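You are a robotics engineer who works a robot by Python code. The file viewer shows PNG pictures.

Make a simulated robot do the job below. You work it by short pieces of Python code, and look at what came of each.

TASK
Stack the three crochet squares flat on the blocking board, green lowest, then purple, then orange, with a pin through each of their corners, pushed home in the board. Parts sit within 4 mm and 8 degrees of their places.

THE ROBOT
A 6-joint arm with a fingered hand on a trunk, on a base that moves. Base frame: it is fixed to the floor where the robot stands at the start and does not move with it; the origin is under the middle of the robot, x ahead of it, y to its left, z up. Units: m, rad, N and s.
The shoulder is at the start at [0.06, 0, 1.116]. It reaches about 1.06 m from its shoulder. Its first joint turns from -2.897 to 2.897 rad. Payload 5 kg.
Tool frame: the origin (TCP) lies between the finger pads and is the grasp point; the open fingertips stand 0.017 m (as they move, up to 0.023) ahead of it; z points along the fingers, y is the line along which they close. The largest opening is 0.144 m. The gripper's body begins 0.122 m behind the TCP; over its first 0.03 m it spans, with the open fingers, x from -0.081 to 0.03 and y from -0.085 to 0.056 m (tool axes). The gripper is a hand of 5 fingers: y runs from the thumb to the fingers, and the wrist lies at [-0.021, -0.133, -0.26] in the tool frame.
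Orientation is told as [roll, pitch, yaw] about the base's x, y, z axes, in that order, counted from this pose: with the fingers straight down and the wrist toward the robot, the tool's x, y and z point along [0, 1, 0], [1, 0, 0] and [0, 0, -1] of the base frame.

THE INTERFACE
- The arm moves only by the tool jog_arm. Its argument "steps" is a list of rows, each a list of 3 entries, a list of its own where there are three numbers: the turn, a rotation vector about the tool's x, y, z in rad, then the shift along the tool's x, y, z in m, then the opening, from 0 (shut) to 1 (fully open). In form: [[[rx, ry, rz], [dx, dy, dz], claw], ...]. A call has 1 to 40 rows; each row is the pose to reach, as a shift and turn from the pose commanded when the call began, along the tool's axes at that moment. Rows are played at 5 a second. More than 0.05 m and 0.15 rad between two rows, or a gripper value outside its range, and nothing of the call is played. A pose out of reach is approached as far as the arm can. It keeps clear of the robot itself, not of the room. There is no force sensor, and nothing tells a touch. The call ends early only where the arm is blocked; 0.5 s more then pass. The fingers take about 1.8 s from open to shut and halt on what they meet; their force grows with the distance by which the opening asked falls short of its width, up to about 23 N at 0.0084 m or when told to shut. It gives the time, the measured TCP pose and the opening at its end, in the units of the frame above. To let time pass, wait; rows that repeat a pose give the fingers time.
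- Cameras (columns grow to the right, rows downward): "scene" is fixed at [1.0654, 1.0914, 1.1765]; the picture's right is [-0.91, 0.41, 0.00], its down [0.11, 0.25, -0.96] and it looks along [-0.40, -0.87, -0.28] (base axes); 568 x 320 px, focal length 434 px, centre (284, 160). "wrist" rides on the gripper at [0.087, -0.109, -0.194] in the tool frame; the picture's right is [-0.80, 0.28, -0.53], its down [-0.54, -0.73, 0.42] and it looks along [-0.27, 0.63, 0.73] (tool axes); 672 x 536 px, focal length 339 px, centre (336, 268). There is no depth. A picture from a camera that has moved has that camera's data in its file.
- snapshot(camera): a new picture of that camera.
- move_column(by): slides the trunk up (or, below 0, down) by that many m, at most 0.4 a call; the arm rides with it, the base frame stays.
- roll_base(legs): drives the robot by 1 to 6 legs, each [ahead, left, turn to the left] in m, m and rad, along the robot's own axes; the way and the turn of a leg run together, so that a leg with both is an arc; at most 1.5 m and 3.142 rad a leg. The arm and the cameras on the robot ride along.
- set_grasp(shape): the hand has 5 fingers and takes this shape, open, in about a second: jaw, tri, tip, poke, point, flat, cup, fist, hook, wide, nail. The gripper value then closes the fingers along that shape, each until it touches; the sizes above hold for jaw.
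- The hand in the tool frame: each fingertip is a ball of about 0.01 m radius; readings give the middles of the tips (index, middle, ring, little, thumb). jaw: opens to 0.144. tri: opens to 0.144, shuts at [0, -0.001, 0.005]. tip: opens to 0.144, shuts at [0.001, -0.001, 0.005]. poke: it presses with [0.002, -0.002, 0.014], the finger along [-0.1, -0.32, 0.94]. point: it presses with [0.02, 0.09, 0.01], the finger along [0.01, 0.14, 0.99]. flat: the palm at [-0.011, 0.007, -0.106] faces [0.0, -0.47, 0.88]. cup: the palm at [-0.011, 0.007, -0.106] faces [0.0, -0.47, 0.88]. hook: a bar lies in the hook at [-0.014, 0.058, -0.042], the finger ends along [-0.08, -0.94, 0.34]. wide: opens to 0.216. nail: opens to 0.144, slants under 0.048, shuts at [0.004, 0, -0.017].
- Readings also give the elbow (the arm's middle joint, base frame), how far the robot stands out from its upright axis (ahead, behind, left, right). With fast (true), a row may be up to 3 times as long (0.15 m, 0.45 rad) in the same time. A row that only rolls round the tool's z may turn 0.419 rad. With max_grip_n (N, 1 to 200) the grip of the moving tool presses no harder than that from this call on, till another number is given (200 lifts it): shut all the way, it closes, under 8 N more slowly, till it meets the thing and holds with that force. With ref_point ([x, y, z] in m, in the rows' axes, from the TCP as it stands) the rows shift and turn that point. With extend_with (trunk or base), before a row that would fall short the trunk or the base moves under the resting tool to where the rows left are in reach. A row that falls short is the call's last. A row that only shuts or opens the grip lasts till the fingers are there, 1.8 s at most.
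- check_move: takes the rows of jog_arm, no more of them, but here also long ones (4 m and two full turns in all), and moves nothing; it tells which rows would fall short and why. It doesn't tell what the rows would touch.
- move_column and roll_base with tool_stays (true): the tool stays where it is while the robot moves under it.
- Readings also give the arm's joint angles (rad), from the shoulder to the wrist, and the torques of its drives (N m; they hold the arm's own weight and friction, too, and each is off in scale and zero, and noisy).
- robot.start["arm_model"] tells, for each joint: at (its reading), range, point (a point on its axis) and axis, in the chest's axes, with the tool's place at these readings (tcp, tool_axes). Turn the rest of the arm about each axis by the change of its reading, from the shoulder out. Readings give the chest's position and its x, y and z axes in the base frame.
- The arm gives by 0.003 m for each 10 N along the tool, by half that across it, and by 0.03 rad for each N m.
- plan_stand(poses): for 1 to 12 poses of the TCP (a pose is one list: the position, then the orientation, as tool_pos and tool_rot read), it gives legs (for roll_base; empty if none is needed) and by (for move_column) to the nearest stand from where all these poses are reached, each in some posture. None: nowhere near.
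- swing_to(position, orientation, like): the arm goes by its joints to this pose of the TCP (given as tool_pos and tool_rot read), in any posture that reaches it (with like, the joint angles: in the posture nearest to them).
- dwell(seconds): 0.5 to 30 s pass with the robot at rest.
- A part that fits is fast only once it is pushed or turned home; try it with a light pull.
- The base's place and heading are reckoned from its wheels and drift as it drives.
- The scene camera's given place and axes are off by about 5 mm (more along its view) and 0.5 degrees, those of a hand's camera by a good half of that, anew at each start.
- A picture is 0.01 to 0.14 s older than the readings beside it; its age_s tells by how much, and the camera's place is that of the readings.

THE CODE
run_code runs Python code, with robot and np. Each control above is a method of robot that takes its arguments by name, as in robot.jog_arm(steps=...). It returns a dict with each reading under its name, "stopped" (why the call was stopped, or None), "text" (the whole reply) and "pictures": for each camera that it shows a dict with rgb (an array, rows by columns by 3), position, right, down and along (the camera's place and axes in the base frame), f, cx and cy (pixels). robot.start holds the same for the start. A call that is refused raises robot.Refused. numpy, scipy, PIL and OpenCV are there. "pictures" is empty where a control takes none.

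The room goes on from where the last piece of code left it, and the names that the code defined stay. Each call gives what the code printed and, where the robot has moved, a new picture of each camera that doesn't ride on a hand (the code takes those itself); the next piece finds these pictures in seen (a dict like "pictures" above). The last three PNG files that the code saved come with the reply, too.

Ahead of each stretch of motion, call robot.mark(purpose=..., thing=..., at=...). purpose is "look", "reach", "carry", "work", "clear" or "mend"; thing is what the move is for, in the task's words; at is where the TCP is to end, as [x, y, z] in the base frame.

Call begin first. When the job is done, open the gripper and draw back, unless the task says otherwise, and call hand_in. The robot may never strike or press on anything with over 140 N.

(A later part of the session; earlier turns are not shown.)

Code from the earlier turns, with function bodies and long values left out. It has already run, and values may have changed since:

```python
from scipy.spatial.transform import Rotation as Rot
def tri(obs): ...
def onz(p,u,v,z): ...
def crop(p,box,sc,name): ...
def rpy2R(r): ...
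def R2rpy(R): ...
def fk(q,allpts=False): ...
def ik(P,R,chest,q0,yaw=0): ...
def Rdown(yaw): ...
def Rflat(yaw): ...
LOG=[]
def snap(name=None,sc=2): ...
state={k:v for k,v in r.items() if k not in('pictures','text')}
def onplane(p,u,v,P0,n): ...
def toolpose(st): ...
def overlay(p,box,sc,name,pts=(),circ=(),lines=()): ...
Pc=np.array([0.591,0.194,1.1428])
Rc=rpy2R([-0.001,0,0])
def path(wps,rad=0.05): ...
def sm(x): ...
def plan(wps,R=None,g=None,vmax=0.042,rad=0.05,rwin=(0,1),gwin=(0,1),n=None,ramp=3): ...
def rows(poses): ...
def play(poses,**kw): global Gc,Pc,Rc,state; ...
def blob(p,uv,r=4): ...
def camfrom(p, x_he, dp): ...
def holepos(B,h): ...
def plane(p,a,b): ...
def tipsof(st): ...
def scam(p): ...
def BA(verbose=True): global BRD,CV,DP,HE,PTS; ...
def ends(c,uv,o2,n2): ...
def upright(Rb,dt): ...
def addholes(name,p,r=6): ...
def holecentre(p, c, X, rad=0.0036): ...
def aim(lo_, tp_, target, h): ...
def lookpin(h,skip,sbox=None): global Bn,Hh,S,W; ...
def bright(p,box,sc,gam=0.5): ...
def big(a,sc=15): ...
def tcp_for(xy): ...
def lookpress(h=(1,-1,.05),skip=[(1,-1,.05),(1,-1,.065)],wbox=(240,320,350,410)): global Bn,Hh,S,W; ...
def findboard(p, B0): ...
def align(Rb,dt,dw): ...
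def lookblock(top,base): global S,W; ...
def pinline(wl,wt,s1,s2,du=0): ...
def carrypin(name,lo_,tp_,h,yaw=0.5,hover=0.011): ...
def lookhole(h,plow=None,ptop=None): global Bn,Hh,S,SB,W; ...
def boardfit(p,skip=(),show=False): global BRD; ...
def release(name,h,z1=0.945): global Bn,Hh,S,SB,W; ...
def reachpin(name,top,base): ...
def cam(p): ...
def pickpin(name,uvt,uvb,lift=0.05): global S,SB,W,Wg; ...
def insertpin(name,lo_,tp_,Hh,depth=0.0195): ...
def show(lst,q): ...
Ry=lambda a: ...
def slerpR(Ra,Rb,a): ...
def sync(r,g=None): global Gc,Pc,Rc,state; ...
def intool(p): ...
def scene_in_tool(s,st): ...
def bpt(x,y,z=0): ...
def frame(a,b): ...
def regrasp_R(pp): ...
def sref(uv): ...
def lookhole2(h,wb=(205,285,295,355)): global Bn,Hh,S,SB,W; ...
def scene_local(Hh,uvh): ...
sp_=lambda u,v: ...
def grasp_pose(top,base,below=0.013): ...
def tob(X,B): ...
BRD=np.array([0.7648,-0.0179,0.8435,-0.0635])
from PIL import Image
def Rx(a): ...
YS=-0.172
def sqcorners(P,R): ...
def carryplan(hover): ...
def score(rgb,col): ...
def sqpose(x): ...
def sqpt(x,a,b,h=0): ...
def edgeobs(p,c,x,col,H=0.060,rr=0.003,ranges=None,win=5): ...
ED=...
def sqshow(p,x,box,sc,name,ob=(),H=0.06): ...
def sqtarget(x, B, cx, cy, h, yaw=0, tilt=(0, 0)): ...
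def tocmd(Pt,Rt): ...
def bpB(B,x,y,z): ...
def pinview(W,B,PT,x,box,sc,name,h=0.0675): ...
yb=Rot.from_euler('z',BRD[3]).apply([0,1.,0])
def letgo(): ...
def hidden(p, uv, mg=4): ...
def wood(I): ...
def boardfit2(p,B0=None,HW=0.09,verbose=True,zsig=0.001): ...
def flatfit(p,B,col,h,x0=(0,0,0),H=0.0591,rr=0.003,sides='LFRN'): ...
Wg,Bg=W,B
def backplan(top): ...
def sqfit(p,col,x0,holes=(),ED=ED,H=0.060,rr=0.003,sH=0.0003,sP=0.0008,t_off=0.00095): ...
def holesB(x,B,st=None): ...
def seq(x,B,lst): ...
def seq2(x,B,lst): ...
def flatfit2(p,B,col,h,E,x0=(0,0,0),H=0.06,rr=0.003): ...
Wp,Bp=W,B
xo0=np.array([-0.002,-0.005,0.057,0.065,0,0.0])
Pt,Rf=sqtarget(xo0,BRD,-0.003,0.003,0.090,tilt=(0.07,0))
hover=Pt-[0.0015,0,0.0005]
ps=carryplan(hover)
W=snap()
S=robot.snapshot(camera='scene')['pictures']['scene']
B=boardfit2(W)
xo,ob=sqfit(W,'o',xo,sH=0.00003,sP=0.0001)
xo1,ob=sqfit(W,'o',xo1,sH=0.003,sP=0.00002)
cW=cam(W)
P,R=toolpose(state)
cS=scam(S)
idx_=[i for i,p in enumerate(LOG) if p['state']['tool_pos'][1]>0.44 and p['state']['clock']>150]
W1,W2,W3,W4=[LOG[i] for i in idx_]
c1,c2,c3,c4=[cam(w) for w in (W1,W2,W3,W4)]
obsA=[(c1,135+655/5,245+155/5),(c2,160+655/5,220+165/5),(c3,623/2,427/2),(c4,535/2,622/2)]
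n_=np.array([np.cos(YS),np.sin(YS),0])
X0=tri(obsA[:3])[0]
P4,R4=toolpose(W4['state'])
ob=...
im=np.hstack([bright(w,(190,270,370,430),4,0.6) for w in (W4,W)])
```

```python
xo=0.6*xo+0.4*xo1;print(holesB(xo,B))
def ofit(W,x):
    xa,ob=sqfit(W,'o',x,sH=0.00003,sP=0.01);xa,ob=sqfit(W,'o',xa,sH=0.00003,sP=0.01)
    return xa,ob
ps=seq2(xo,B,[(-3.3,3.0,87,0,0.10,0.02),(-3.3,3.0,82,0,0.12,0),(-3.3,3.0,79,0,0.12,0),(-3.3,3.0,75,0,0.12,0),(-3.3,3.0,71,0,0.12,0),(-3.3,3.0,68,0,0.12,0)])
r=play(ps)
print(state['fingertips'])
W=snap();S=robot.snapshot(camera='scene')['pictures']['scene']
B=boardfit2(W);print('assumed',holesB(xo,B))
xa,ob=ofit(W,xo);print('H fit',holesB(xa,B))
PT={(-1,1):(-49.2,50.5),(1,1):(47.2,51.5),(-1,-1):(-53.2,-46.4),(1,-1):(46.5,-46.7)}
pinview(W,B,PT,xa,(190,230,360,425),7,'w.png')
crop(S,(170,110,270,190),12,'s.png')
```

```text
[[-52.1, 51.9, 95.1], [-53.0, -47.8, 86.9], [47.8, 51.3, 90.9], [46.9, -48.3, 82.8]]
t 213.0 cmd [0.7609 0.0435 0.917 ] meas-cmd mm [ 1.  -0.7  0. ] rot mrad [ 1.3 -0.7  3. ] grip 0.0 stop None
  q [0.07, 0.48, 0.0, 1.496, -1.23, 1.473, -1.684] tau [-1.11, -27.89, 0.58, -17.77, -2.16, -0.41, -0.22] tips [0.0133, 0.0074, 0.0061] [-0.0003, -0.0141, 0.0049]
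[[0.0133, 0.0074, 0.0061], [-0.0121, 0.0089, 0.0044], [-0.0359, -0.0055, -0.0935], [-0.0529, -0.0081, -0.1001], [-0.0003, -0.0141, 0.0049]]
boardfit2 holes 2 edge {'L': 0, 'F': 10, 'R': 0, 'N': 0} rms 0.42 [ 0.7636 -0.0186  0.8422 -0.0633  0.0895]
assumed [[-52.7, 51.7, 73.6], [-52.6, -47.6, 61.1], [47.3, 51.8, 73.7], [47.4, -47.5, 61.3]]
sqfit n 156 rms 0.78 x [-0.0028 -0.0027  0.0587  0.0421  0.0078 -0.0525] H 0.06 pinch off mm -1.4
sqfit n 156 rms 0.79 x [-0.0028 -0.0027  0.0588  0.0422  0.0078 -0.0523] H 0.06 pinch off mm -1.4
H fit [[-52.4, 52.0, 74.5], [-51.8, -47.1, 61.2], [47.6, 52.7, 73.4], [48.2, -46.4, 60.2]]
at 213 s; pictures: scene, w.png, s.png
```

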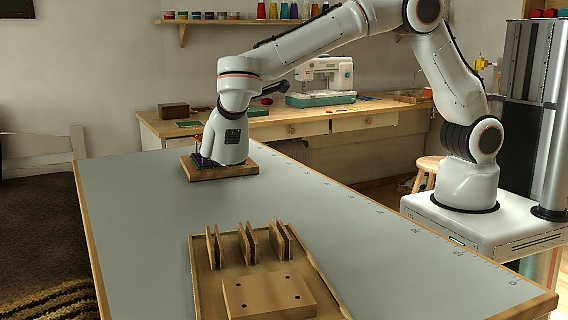

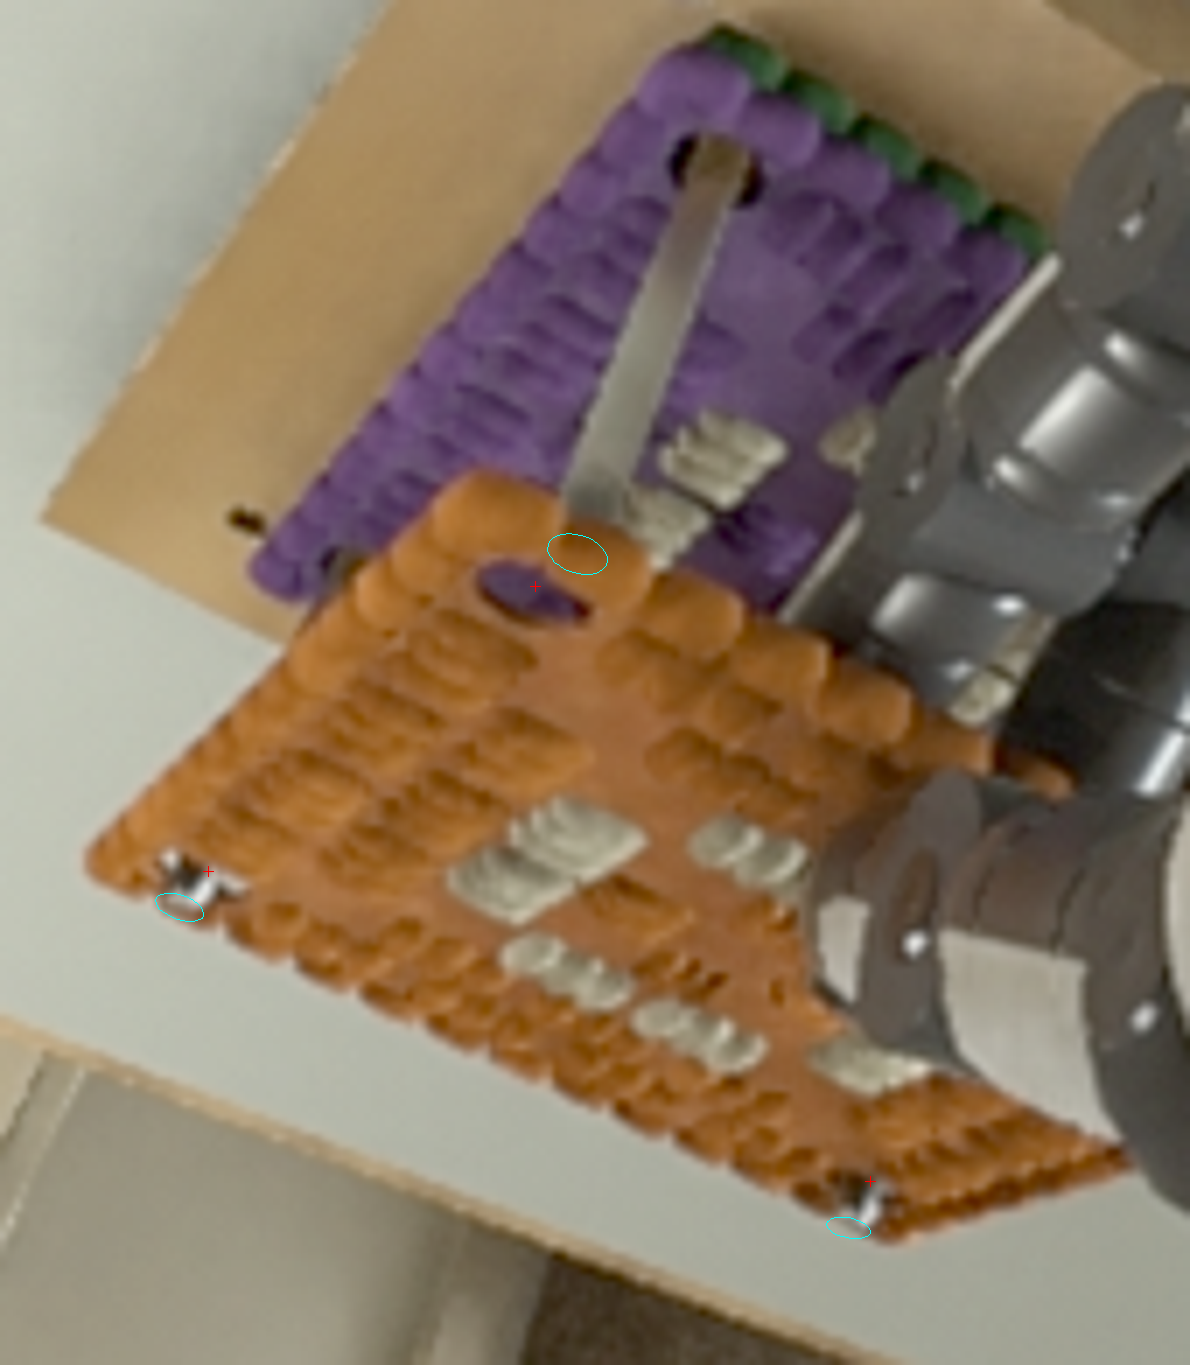

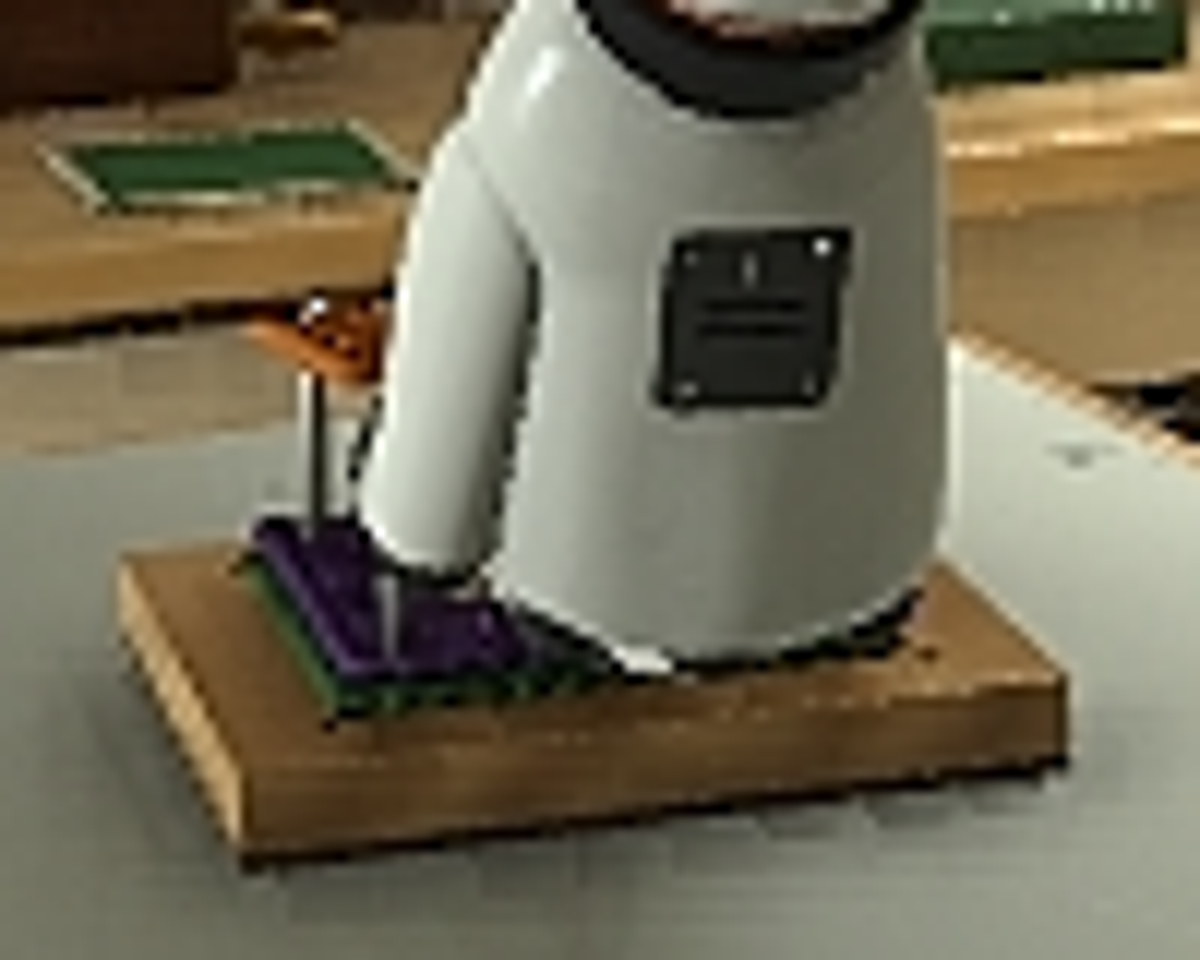

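```python
xo=xa
ps=seq2(xo,B,[(-1.0,1.4,66.5,0,0.13,0),(-1.0,1.4,65,0,0.13,0),(-1.0,1.4,61,0,0.13,0),(-1.0,1.4,57,0,0.13,0),(-0.8,1.0,54,0,0.15,0)])
r=play(ps)
print(state['fingertips'])
W=snap();S=robot.snapshot(camera='scene')['pictures']['scene']
B=boardfit2(W);print('assumed',holesB(xo,B))
xa,ob=ofit(W,xo);print('H fit',holesB(xa,B))
pinview(W,B,PT,xa,(190,230,360,425),7,'w.png')
crop(S,(170,110,270,190),12,'s.png')
```

```text
t 214.5 cmd [0.7624 0.0415 0.9046] meas-cmd mm [2.  0.7 0.4] rot mrad [-5.9 -1.7  6.2] grip 0.0 stop None
  q [0.077, 0.487, 0.0, 1.511, -1.213, 1.435, -1.653] tau [-0.97, -27.3, 0.8, -18.56, -2.01, -0.26, -0.23] tips [0.0133, 0.0074, 0.0061] [-0.0003, -0.0141, 0.0049]
[[0.0133, 0.0074, 0.0061], [-0.0121, 0.0089, 0.0044], [-0.0359, -0.0055, -0.0935], [-0.0529, -0.0081, -0.1001], [-0.0003, -0.0141, 0.0049]]
boardfit2 holes 2 edge {'L': 0, 'F': 8, 'R': 0, 'N': 0} rms 0.18 [ 0.7649 -0.0173  0.8434 -0.0652  0.0894]
assumed [[-51.1, 50.3, 60.6], [-50.6, -48.7, 46.3], [48.9, 50.8, 60.7], [49.4, -48.2, 46.5]]
sqfit n 158 rms 0.85 x [-0.0028 -0.0025  0.0592  0.0424  0.0087 -0.0502] H 0.06 pinch off mm -1.6
sqfit n 158 rms 0.86 x [-0.0028 -0.0026  0.0591  0.0424  0.0086 -0.0504] H 0.06 pinch off mm -1.6
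H fit [[-51.1, 50.1, 60.3], [-50.6, -48.9, 46.1], [48.9, 50.5, 60.6], [49.4, -48.5, 46.4]]
at 214 s; pictures: scene, w.png, s.png
```

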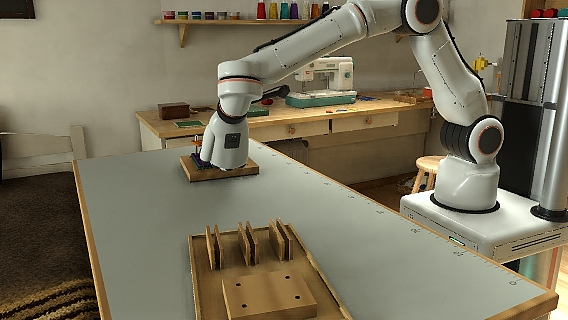

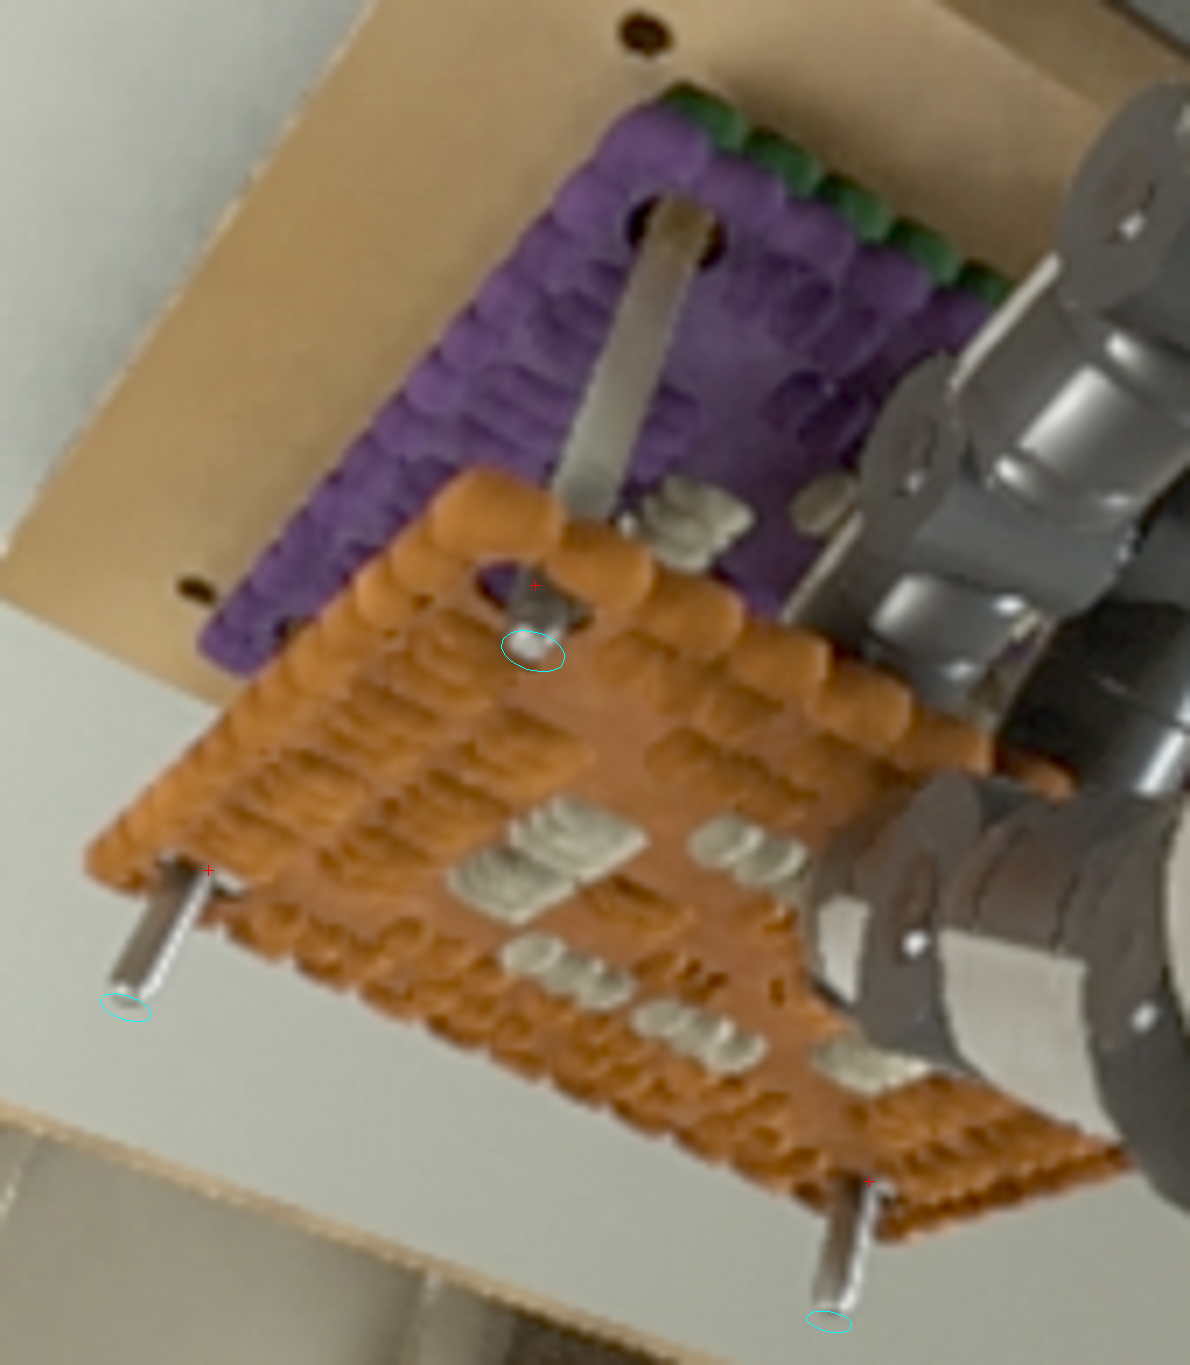

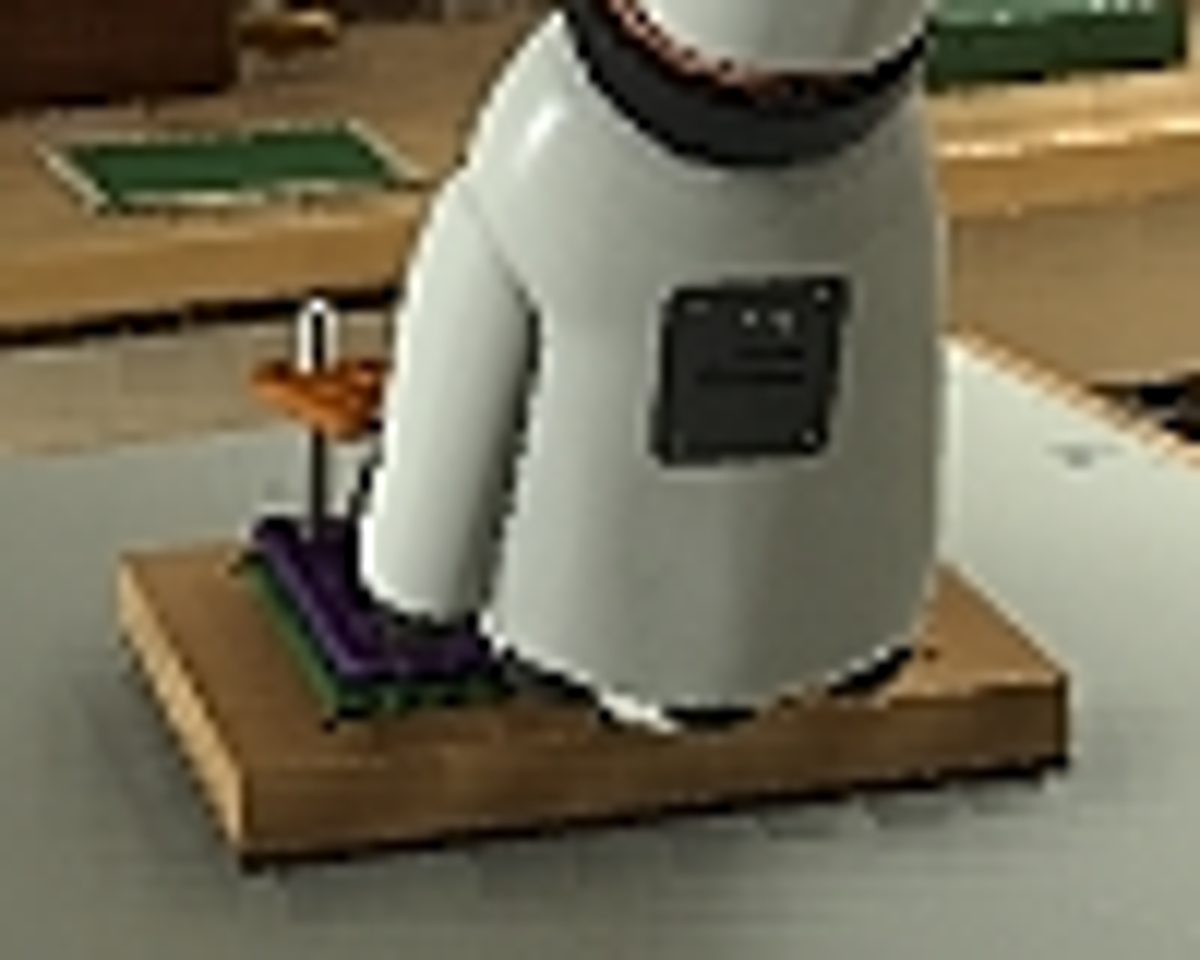

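```python
ps=seq2(xo,B,[(-0.4,0,51.5,0,0.18,0),(0.2,-1.2,48,0,0.22,0),(0.6,-2,45.5,0,0.25,0)])
r=play(ps)
e,ps=letgo()
robot.mark(purpose='clear',thing='orange square',at=e.tolist())
r=play(ps)
W=snap();S=robot.snapshot(camera='scene')['pictures']['scene']
B=boardfit2(W)
Image.fromarray(bright(W,(140,230,380,470),6,0.7)).save('w.png');crop(S,(170,110,270,190),12,'s.png')
for h in(0.014,0.015,0.016): flatfit(W,B,'o',h,H=0.06)
```

```text
t 215.6 cmd [0.7639 0.0371 0.9028] meas-cmd mm [ 1.3 -0.9  0.1] rot mrad [ 0.5 -0.5  1.6] grip 0.0 stop None
  q [0.119, 0.482, 0.0, 1.459, -1.086, 1.429, -1.756] tau [-1.04, -27.44, 0.82, -18.61, -1.87, -0.53, -0.15] tips [0.0133, 0.0074, 0.0061] [-0.0011, -0.014, 0.0043]
t 217.9 cmd [0.7671 0.087  0.9088] meas-cmd mm [ 1.7 -0.3  1.2] rot mrad [-2.6 -0.7  3.5] grip 0.0132 stop None
  q [0.037, 0.476, 0.0, 1.456, -1.103, 1.499, -1.726] tau [-1.24, -26.75, 0.5, -19.01, -1.71, -0.33, -0.29] tips [0.0128, 0.0177, 0.0059] [-0.0005, -0.0199, 0.0053]
boardfit2 holes 2 edge {'L': 0, 'F': 39, 'R': 10, 'N': 0} rms 0.44 [ 0.7635 -0.0172  0.8435 -0.0681  0.0893]
flatfit o h 0.014 offset mm [ 2.  -1.3] yaw deg -0.0 {'N': (55, np.float64(2.2)), 'L': (56, np.float64(0.1)), 'F': (53, np.float64(0.3)), 'R': (14, np.float64(1.6))}
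flatfit o h 0.015 offset mm [1.8 0.3] yaw deg -0.1 {'N': (56, np.float64(1.2)), 'L': (56, np.float64(0.2)), 'F': (53, np.float64(0.5)), 'R': (14, np.float64(0.8))}
flatfit o h 0.016 offset mm [1.6 1.8] yaw deg -0.2 {'N': (56, np.float64(0.3)), 'L': (56, np.float64(-0.0)), 'F': (53, np.float64(0.4)), 'R': (14, np.float64(-0.1))}
at 218 s; pictures: scene, w.png, s.png
```

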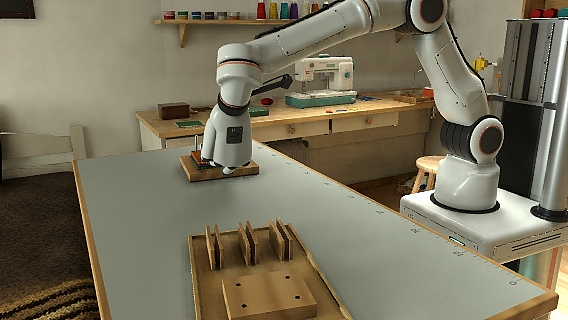

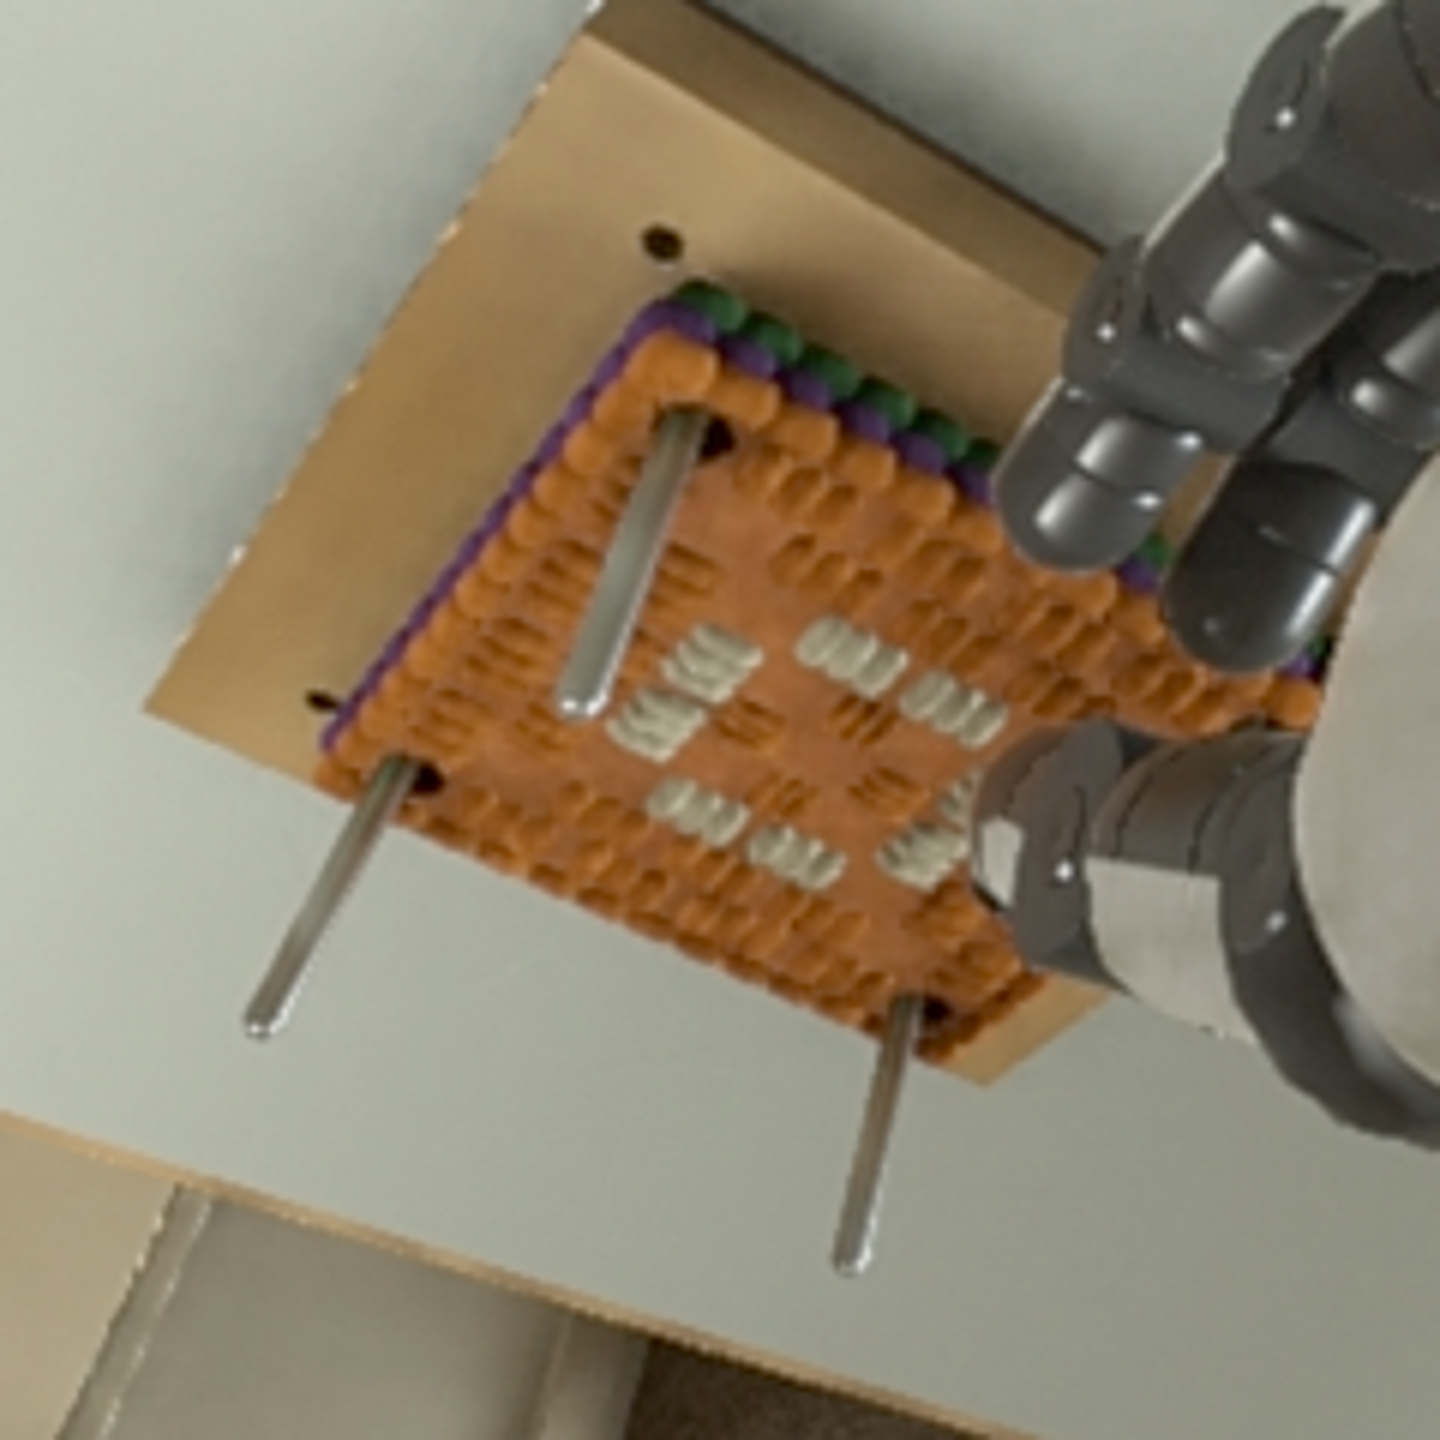

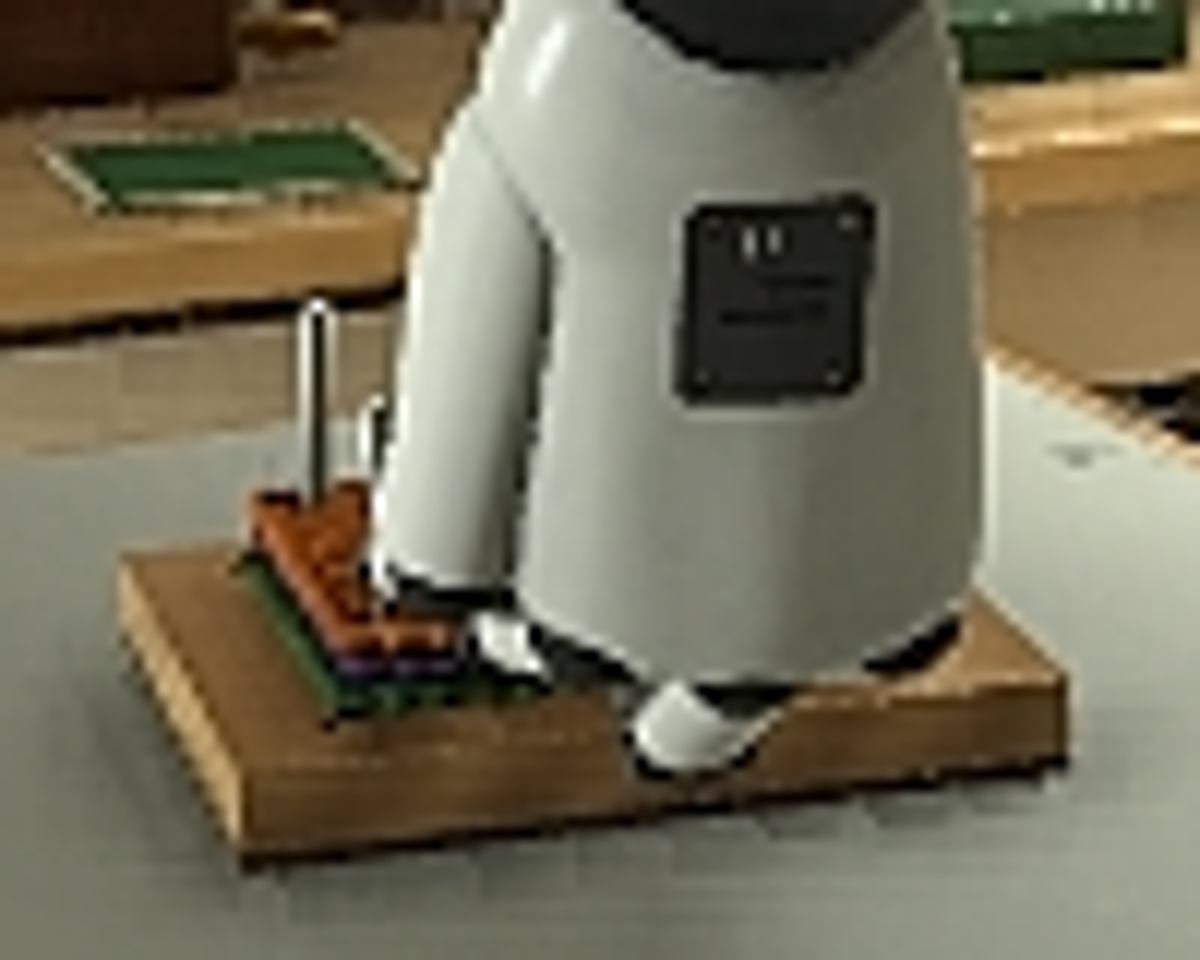

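```python
Wo,Bo=W,B
end=Pc+np.array([-0.09,0.06,0.14])
Re=Rot.from_rotvec(Rot.from_euler('z',BRD[3]).apply([0.25,0,0])).as_matrix()@Rc
ps=plan([Pc+[-0.005,0.03,0.05],end],R=Re,g=1.0,gwin=(0.25,1),rad=0.04)
print(robot.check_move(steps=rows(ps))['text'])
robot.mark(purpose='clear',thing='stack of crochet squares',at=end.tolist())
r=play(ps+[(ps[-1][0],ps[-1][1],1.0)])
W=snap();S=robot.snapshot(camera='scene')['pictures']['scene']
Image.fromarray(bright(W,(0,0,672,536),2,0.75)).save('w.png');crop(S,(170,115,270,190),12,'s.png')
```

```text
every row is in reach
fingertips at the last pose, as now bent (base frame): [[0.667, 0.153, 1.03], [0.692, 0.15, 1.031], [0.717, 0.206, 1.1], [0.733, 0.212, 1.107], [0.677, 0.133, 1.064]]
t 220.7 cmd [0.6771 0.147  1.0488] meas-cmd mm [ 1.4 -0.   1.7] rot mrad [-5.1  1.   0.5] grip 0.143 stop None
  q [0.033, 0.148, 0.0, 1.449, -0.97, 1.85, -2.077] tau [-1.57, -19.4, 0.54, -18.61, -1.11, -0.55, -0.22] tips [0.0124, 0.0777, 0.006] [-0.0001, -0.0821, 0.0028]
at 221 s; pictures: scene, w.png, s.png
```

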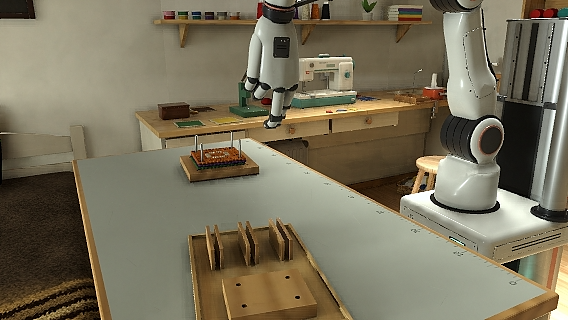

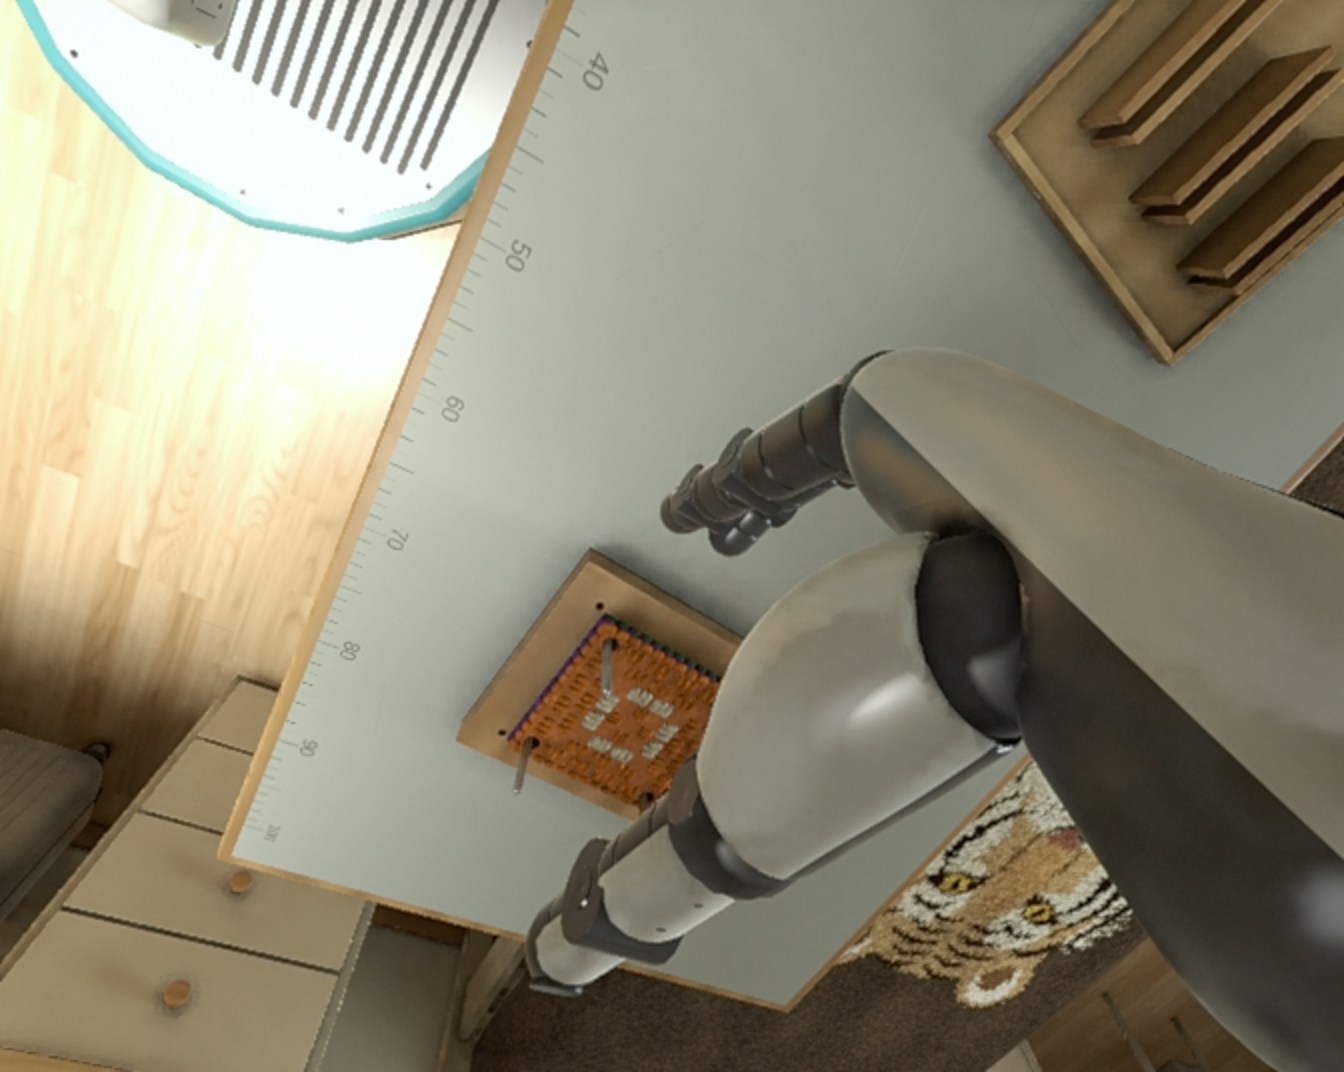

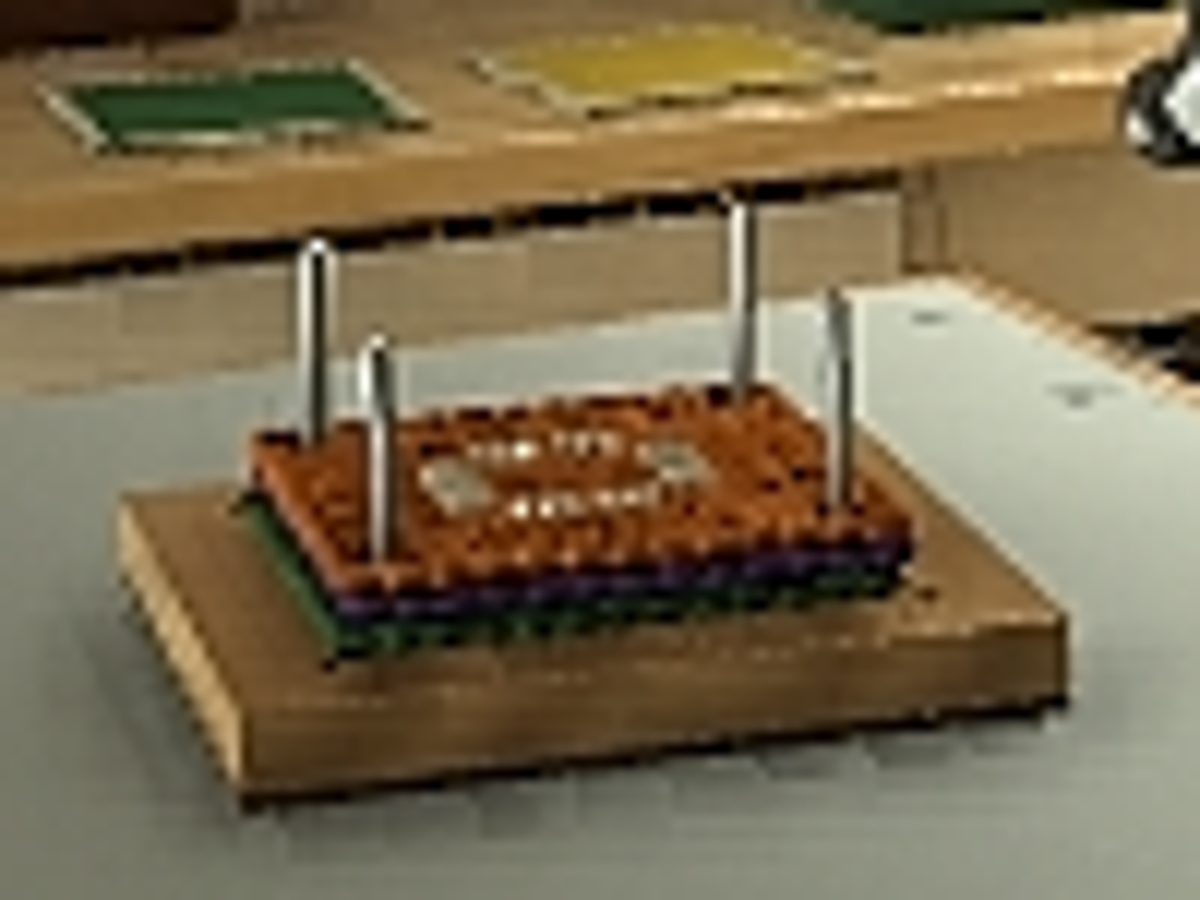

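```python
B=boardfit2(W)
cS=scam(S);cW=cam(W);cO=cam(Wo)
for h in(0.015,0.016): flatfit2(W,B,'o',h,{'L':(-0.055,0.056),'N':(-0.03,0.056),'F':(-0.04,0.056)},x0=(0.0015,0.001,0))
flatfit2(W,B,'p',0.0095,{'L':(-0.055,0.056)},x0=(0,0.0016,0))
for nm,w,b in(('last',W,B),('prev',Wo,Bo)):
    print(nm);flatfit2(w,b,'g',0.003,{'N':(0.0,0.056)},x0=(0.0025,0.0017,0))
# green corner bead vs the earlier picture, same board frame
for nm,w,b,(u,v) in(('green only',Wg,Bg,(160+563/6,210+428/6)),('with purple',Wp,Bp,(160+586/6,230+283/6)),('with orange',Wo,Bo,(140+703/6,230+281/6))):
    print(nm,(tob(onz(cam(w),u,v,b[2]+0.003),b)*1e3).round(1))
st={(1,-1):(317,243),(1,1):(377,340),(-1,-1):(742,200),(-1,1):(838,291)}
wt={(-1,1):(584,702),(-1,-1):(262,1024),(1,-1):(851,1262)}
for k,(u,v) in st.items():
    X=onplane(cS,170+u/12+0.35,115+v/12,bpt(k[0]*.05,k[1]*.05+0.002,0),yb);s=(tob(X,BRD)*1e3).round(1)
    print(k,'scene',s, 'wrist',(tob(onz(cO,140+wt[k][0]/6,230+wt[k][1]/6,Bo[2]+0.066),Bo)*1e3).round(1) if k in wt else '')
Image.fromarray(bright(W,(220,265,380,425),8,0.65)).save('w.png')
```

```text
boardfit2 holes 3 edge {'L': 0, 'F': 30, 'R': 0, 'N': 0} rms 1.34 [ 0.764  -0.0172  0.8431 -0.0545  0.0905]
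flatfit o h 0.015 offset mm [1.8 0.7] yaw deg -0.8 147
flatfit o h 0.016 offset mm [1.4 1.3] yaw deg -0.7 147
flatfit p h 0.0095 offset mm [  -6.  -354.5] yaw deg -0.9 51
last
flatfit g h 0.003 offset mm [2.5 1.7] yaw deg 0.0 0
prev
flatfit g h 0.003 offset mm [14.7  2.2] yaw deg 0.9 14
green only [-57.   65.2   3. ]
with purple [-58.1  64.8   3. ]
with orange [-57.7  65.1   3. ]
(1, -1) scene [ 45.6 -48.   66. ] wrist [ 46.3 -44.4  66. ]
(1, 1) scene [50.  52.  66.7] wrist 
(-1, -1) scene [-54.3 -48.   67.9] wrist [-53.5 -45.3  66. ]
(-1, 1) scene [-50.7  52.   68.4] wrist [-48.9  52.6  66. ]
at 221 s; pictures: w.png
```

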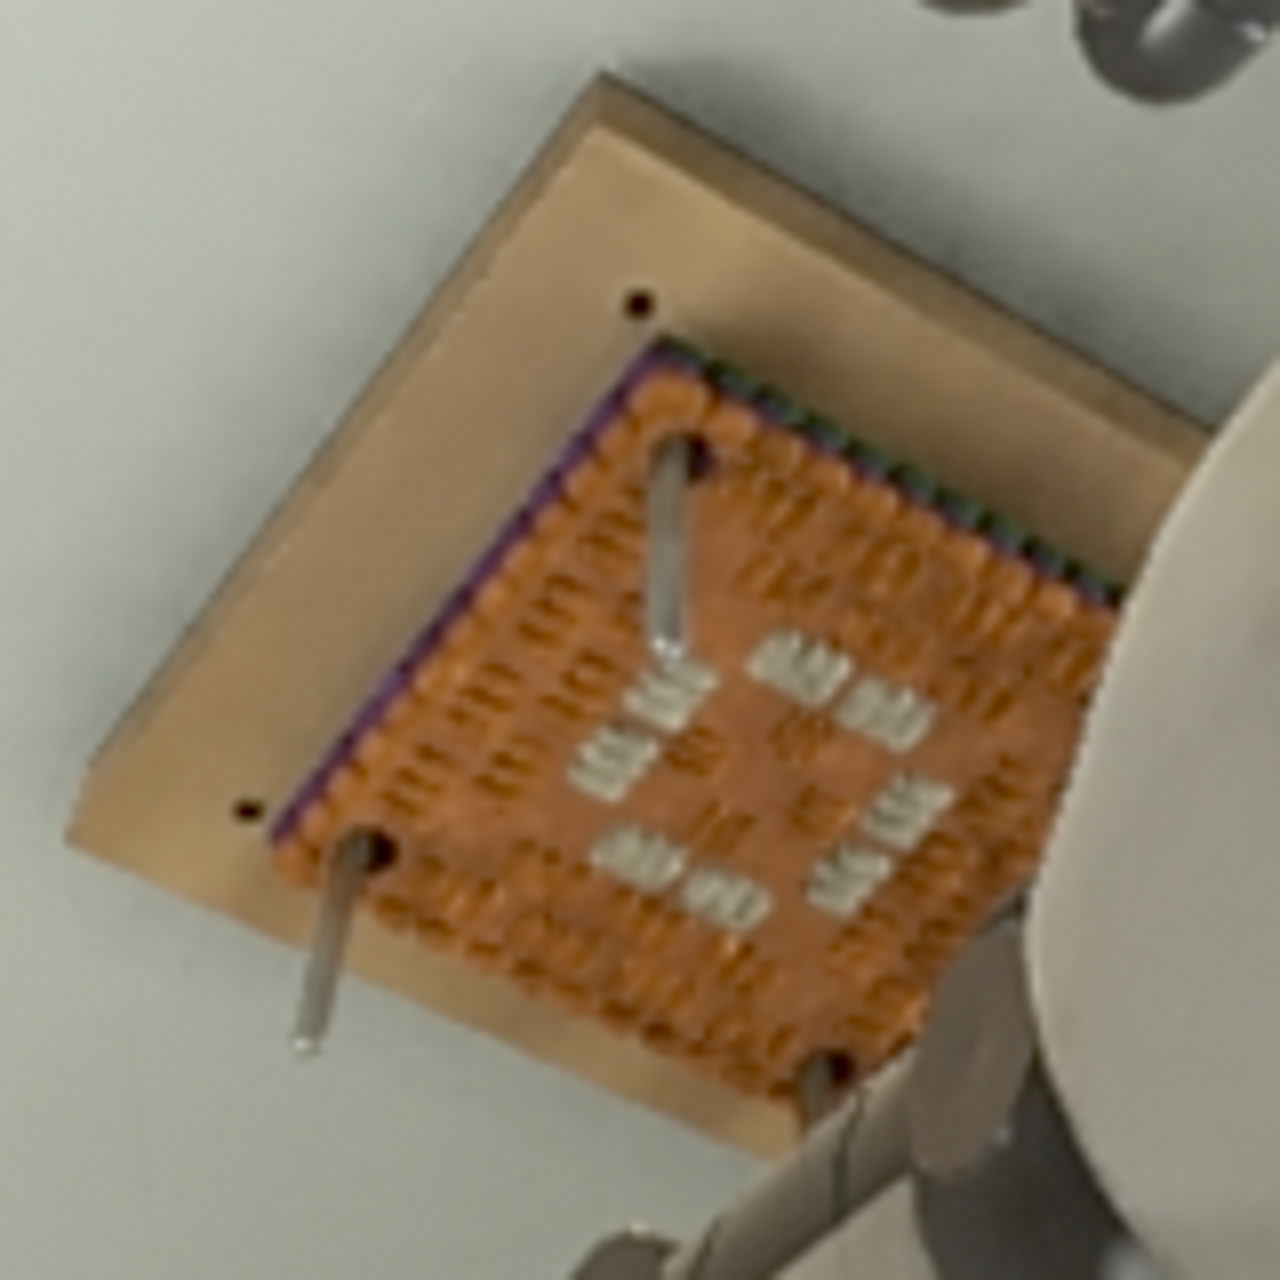

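Request:
hand_in()

```text
Handed in.
```

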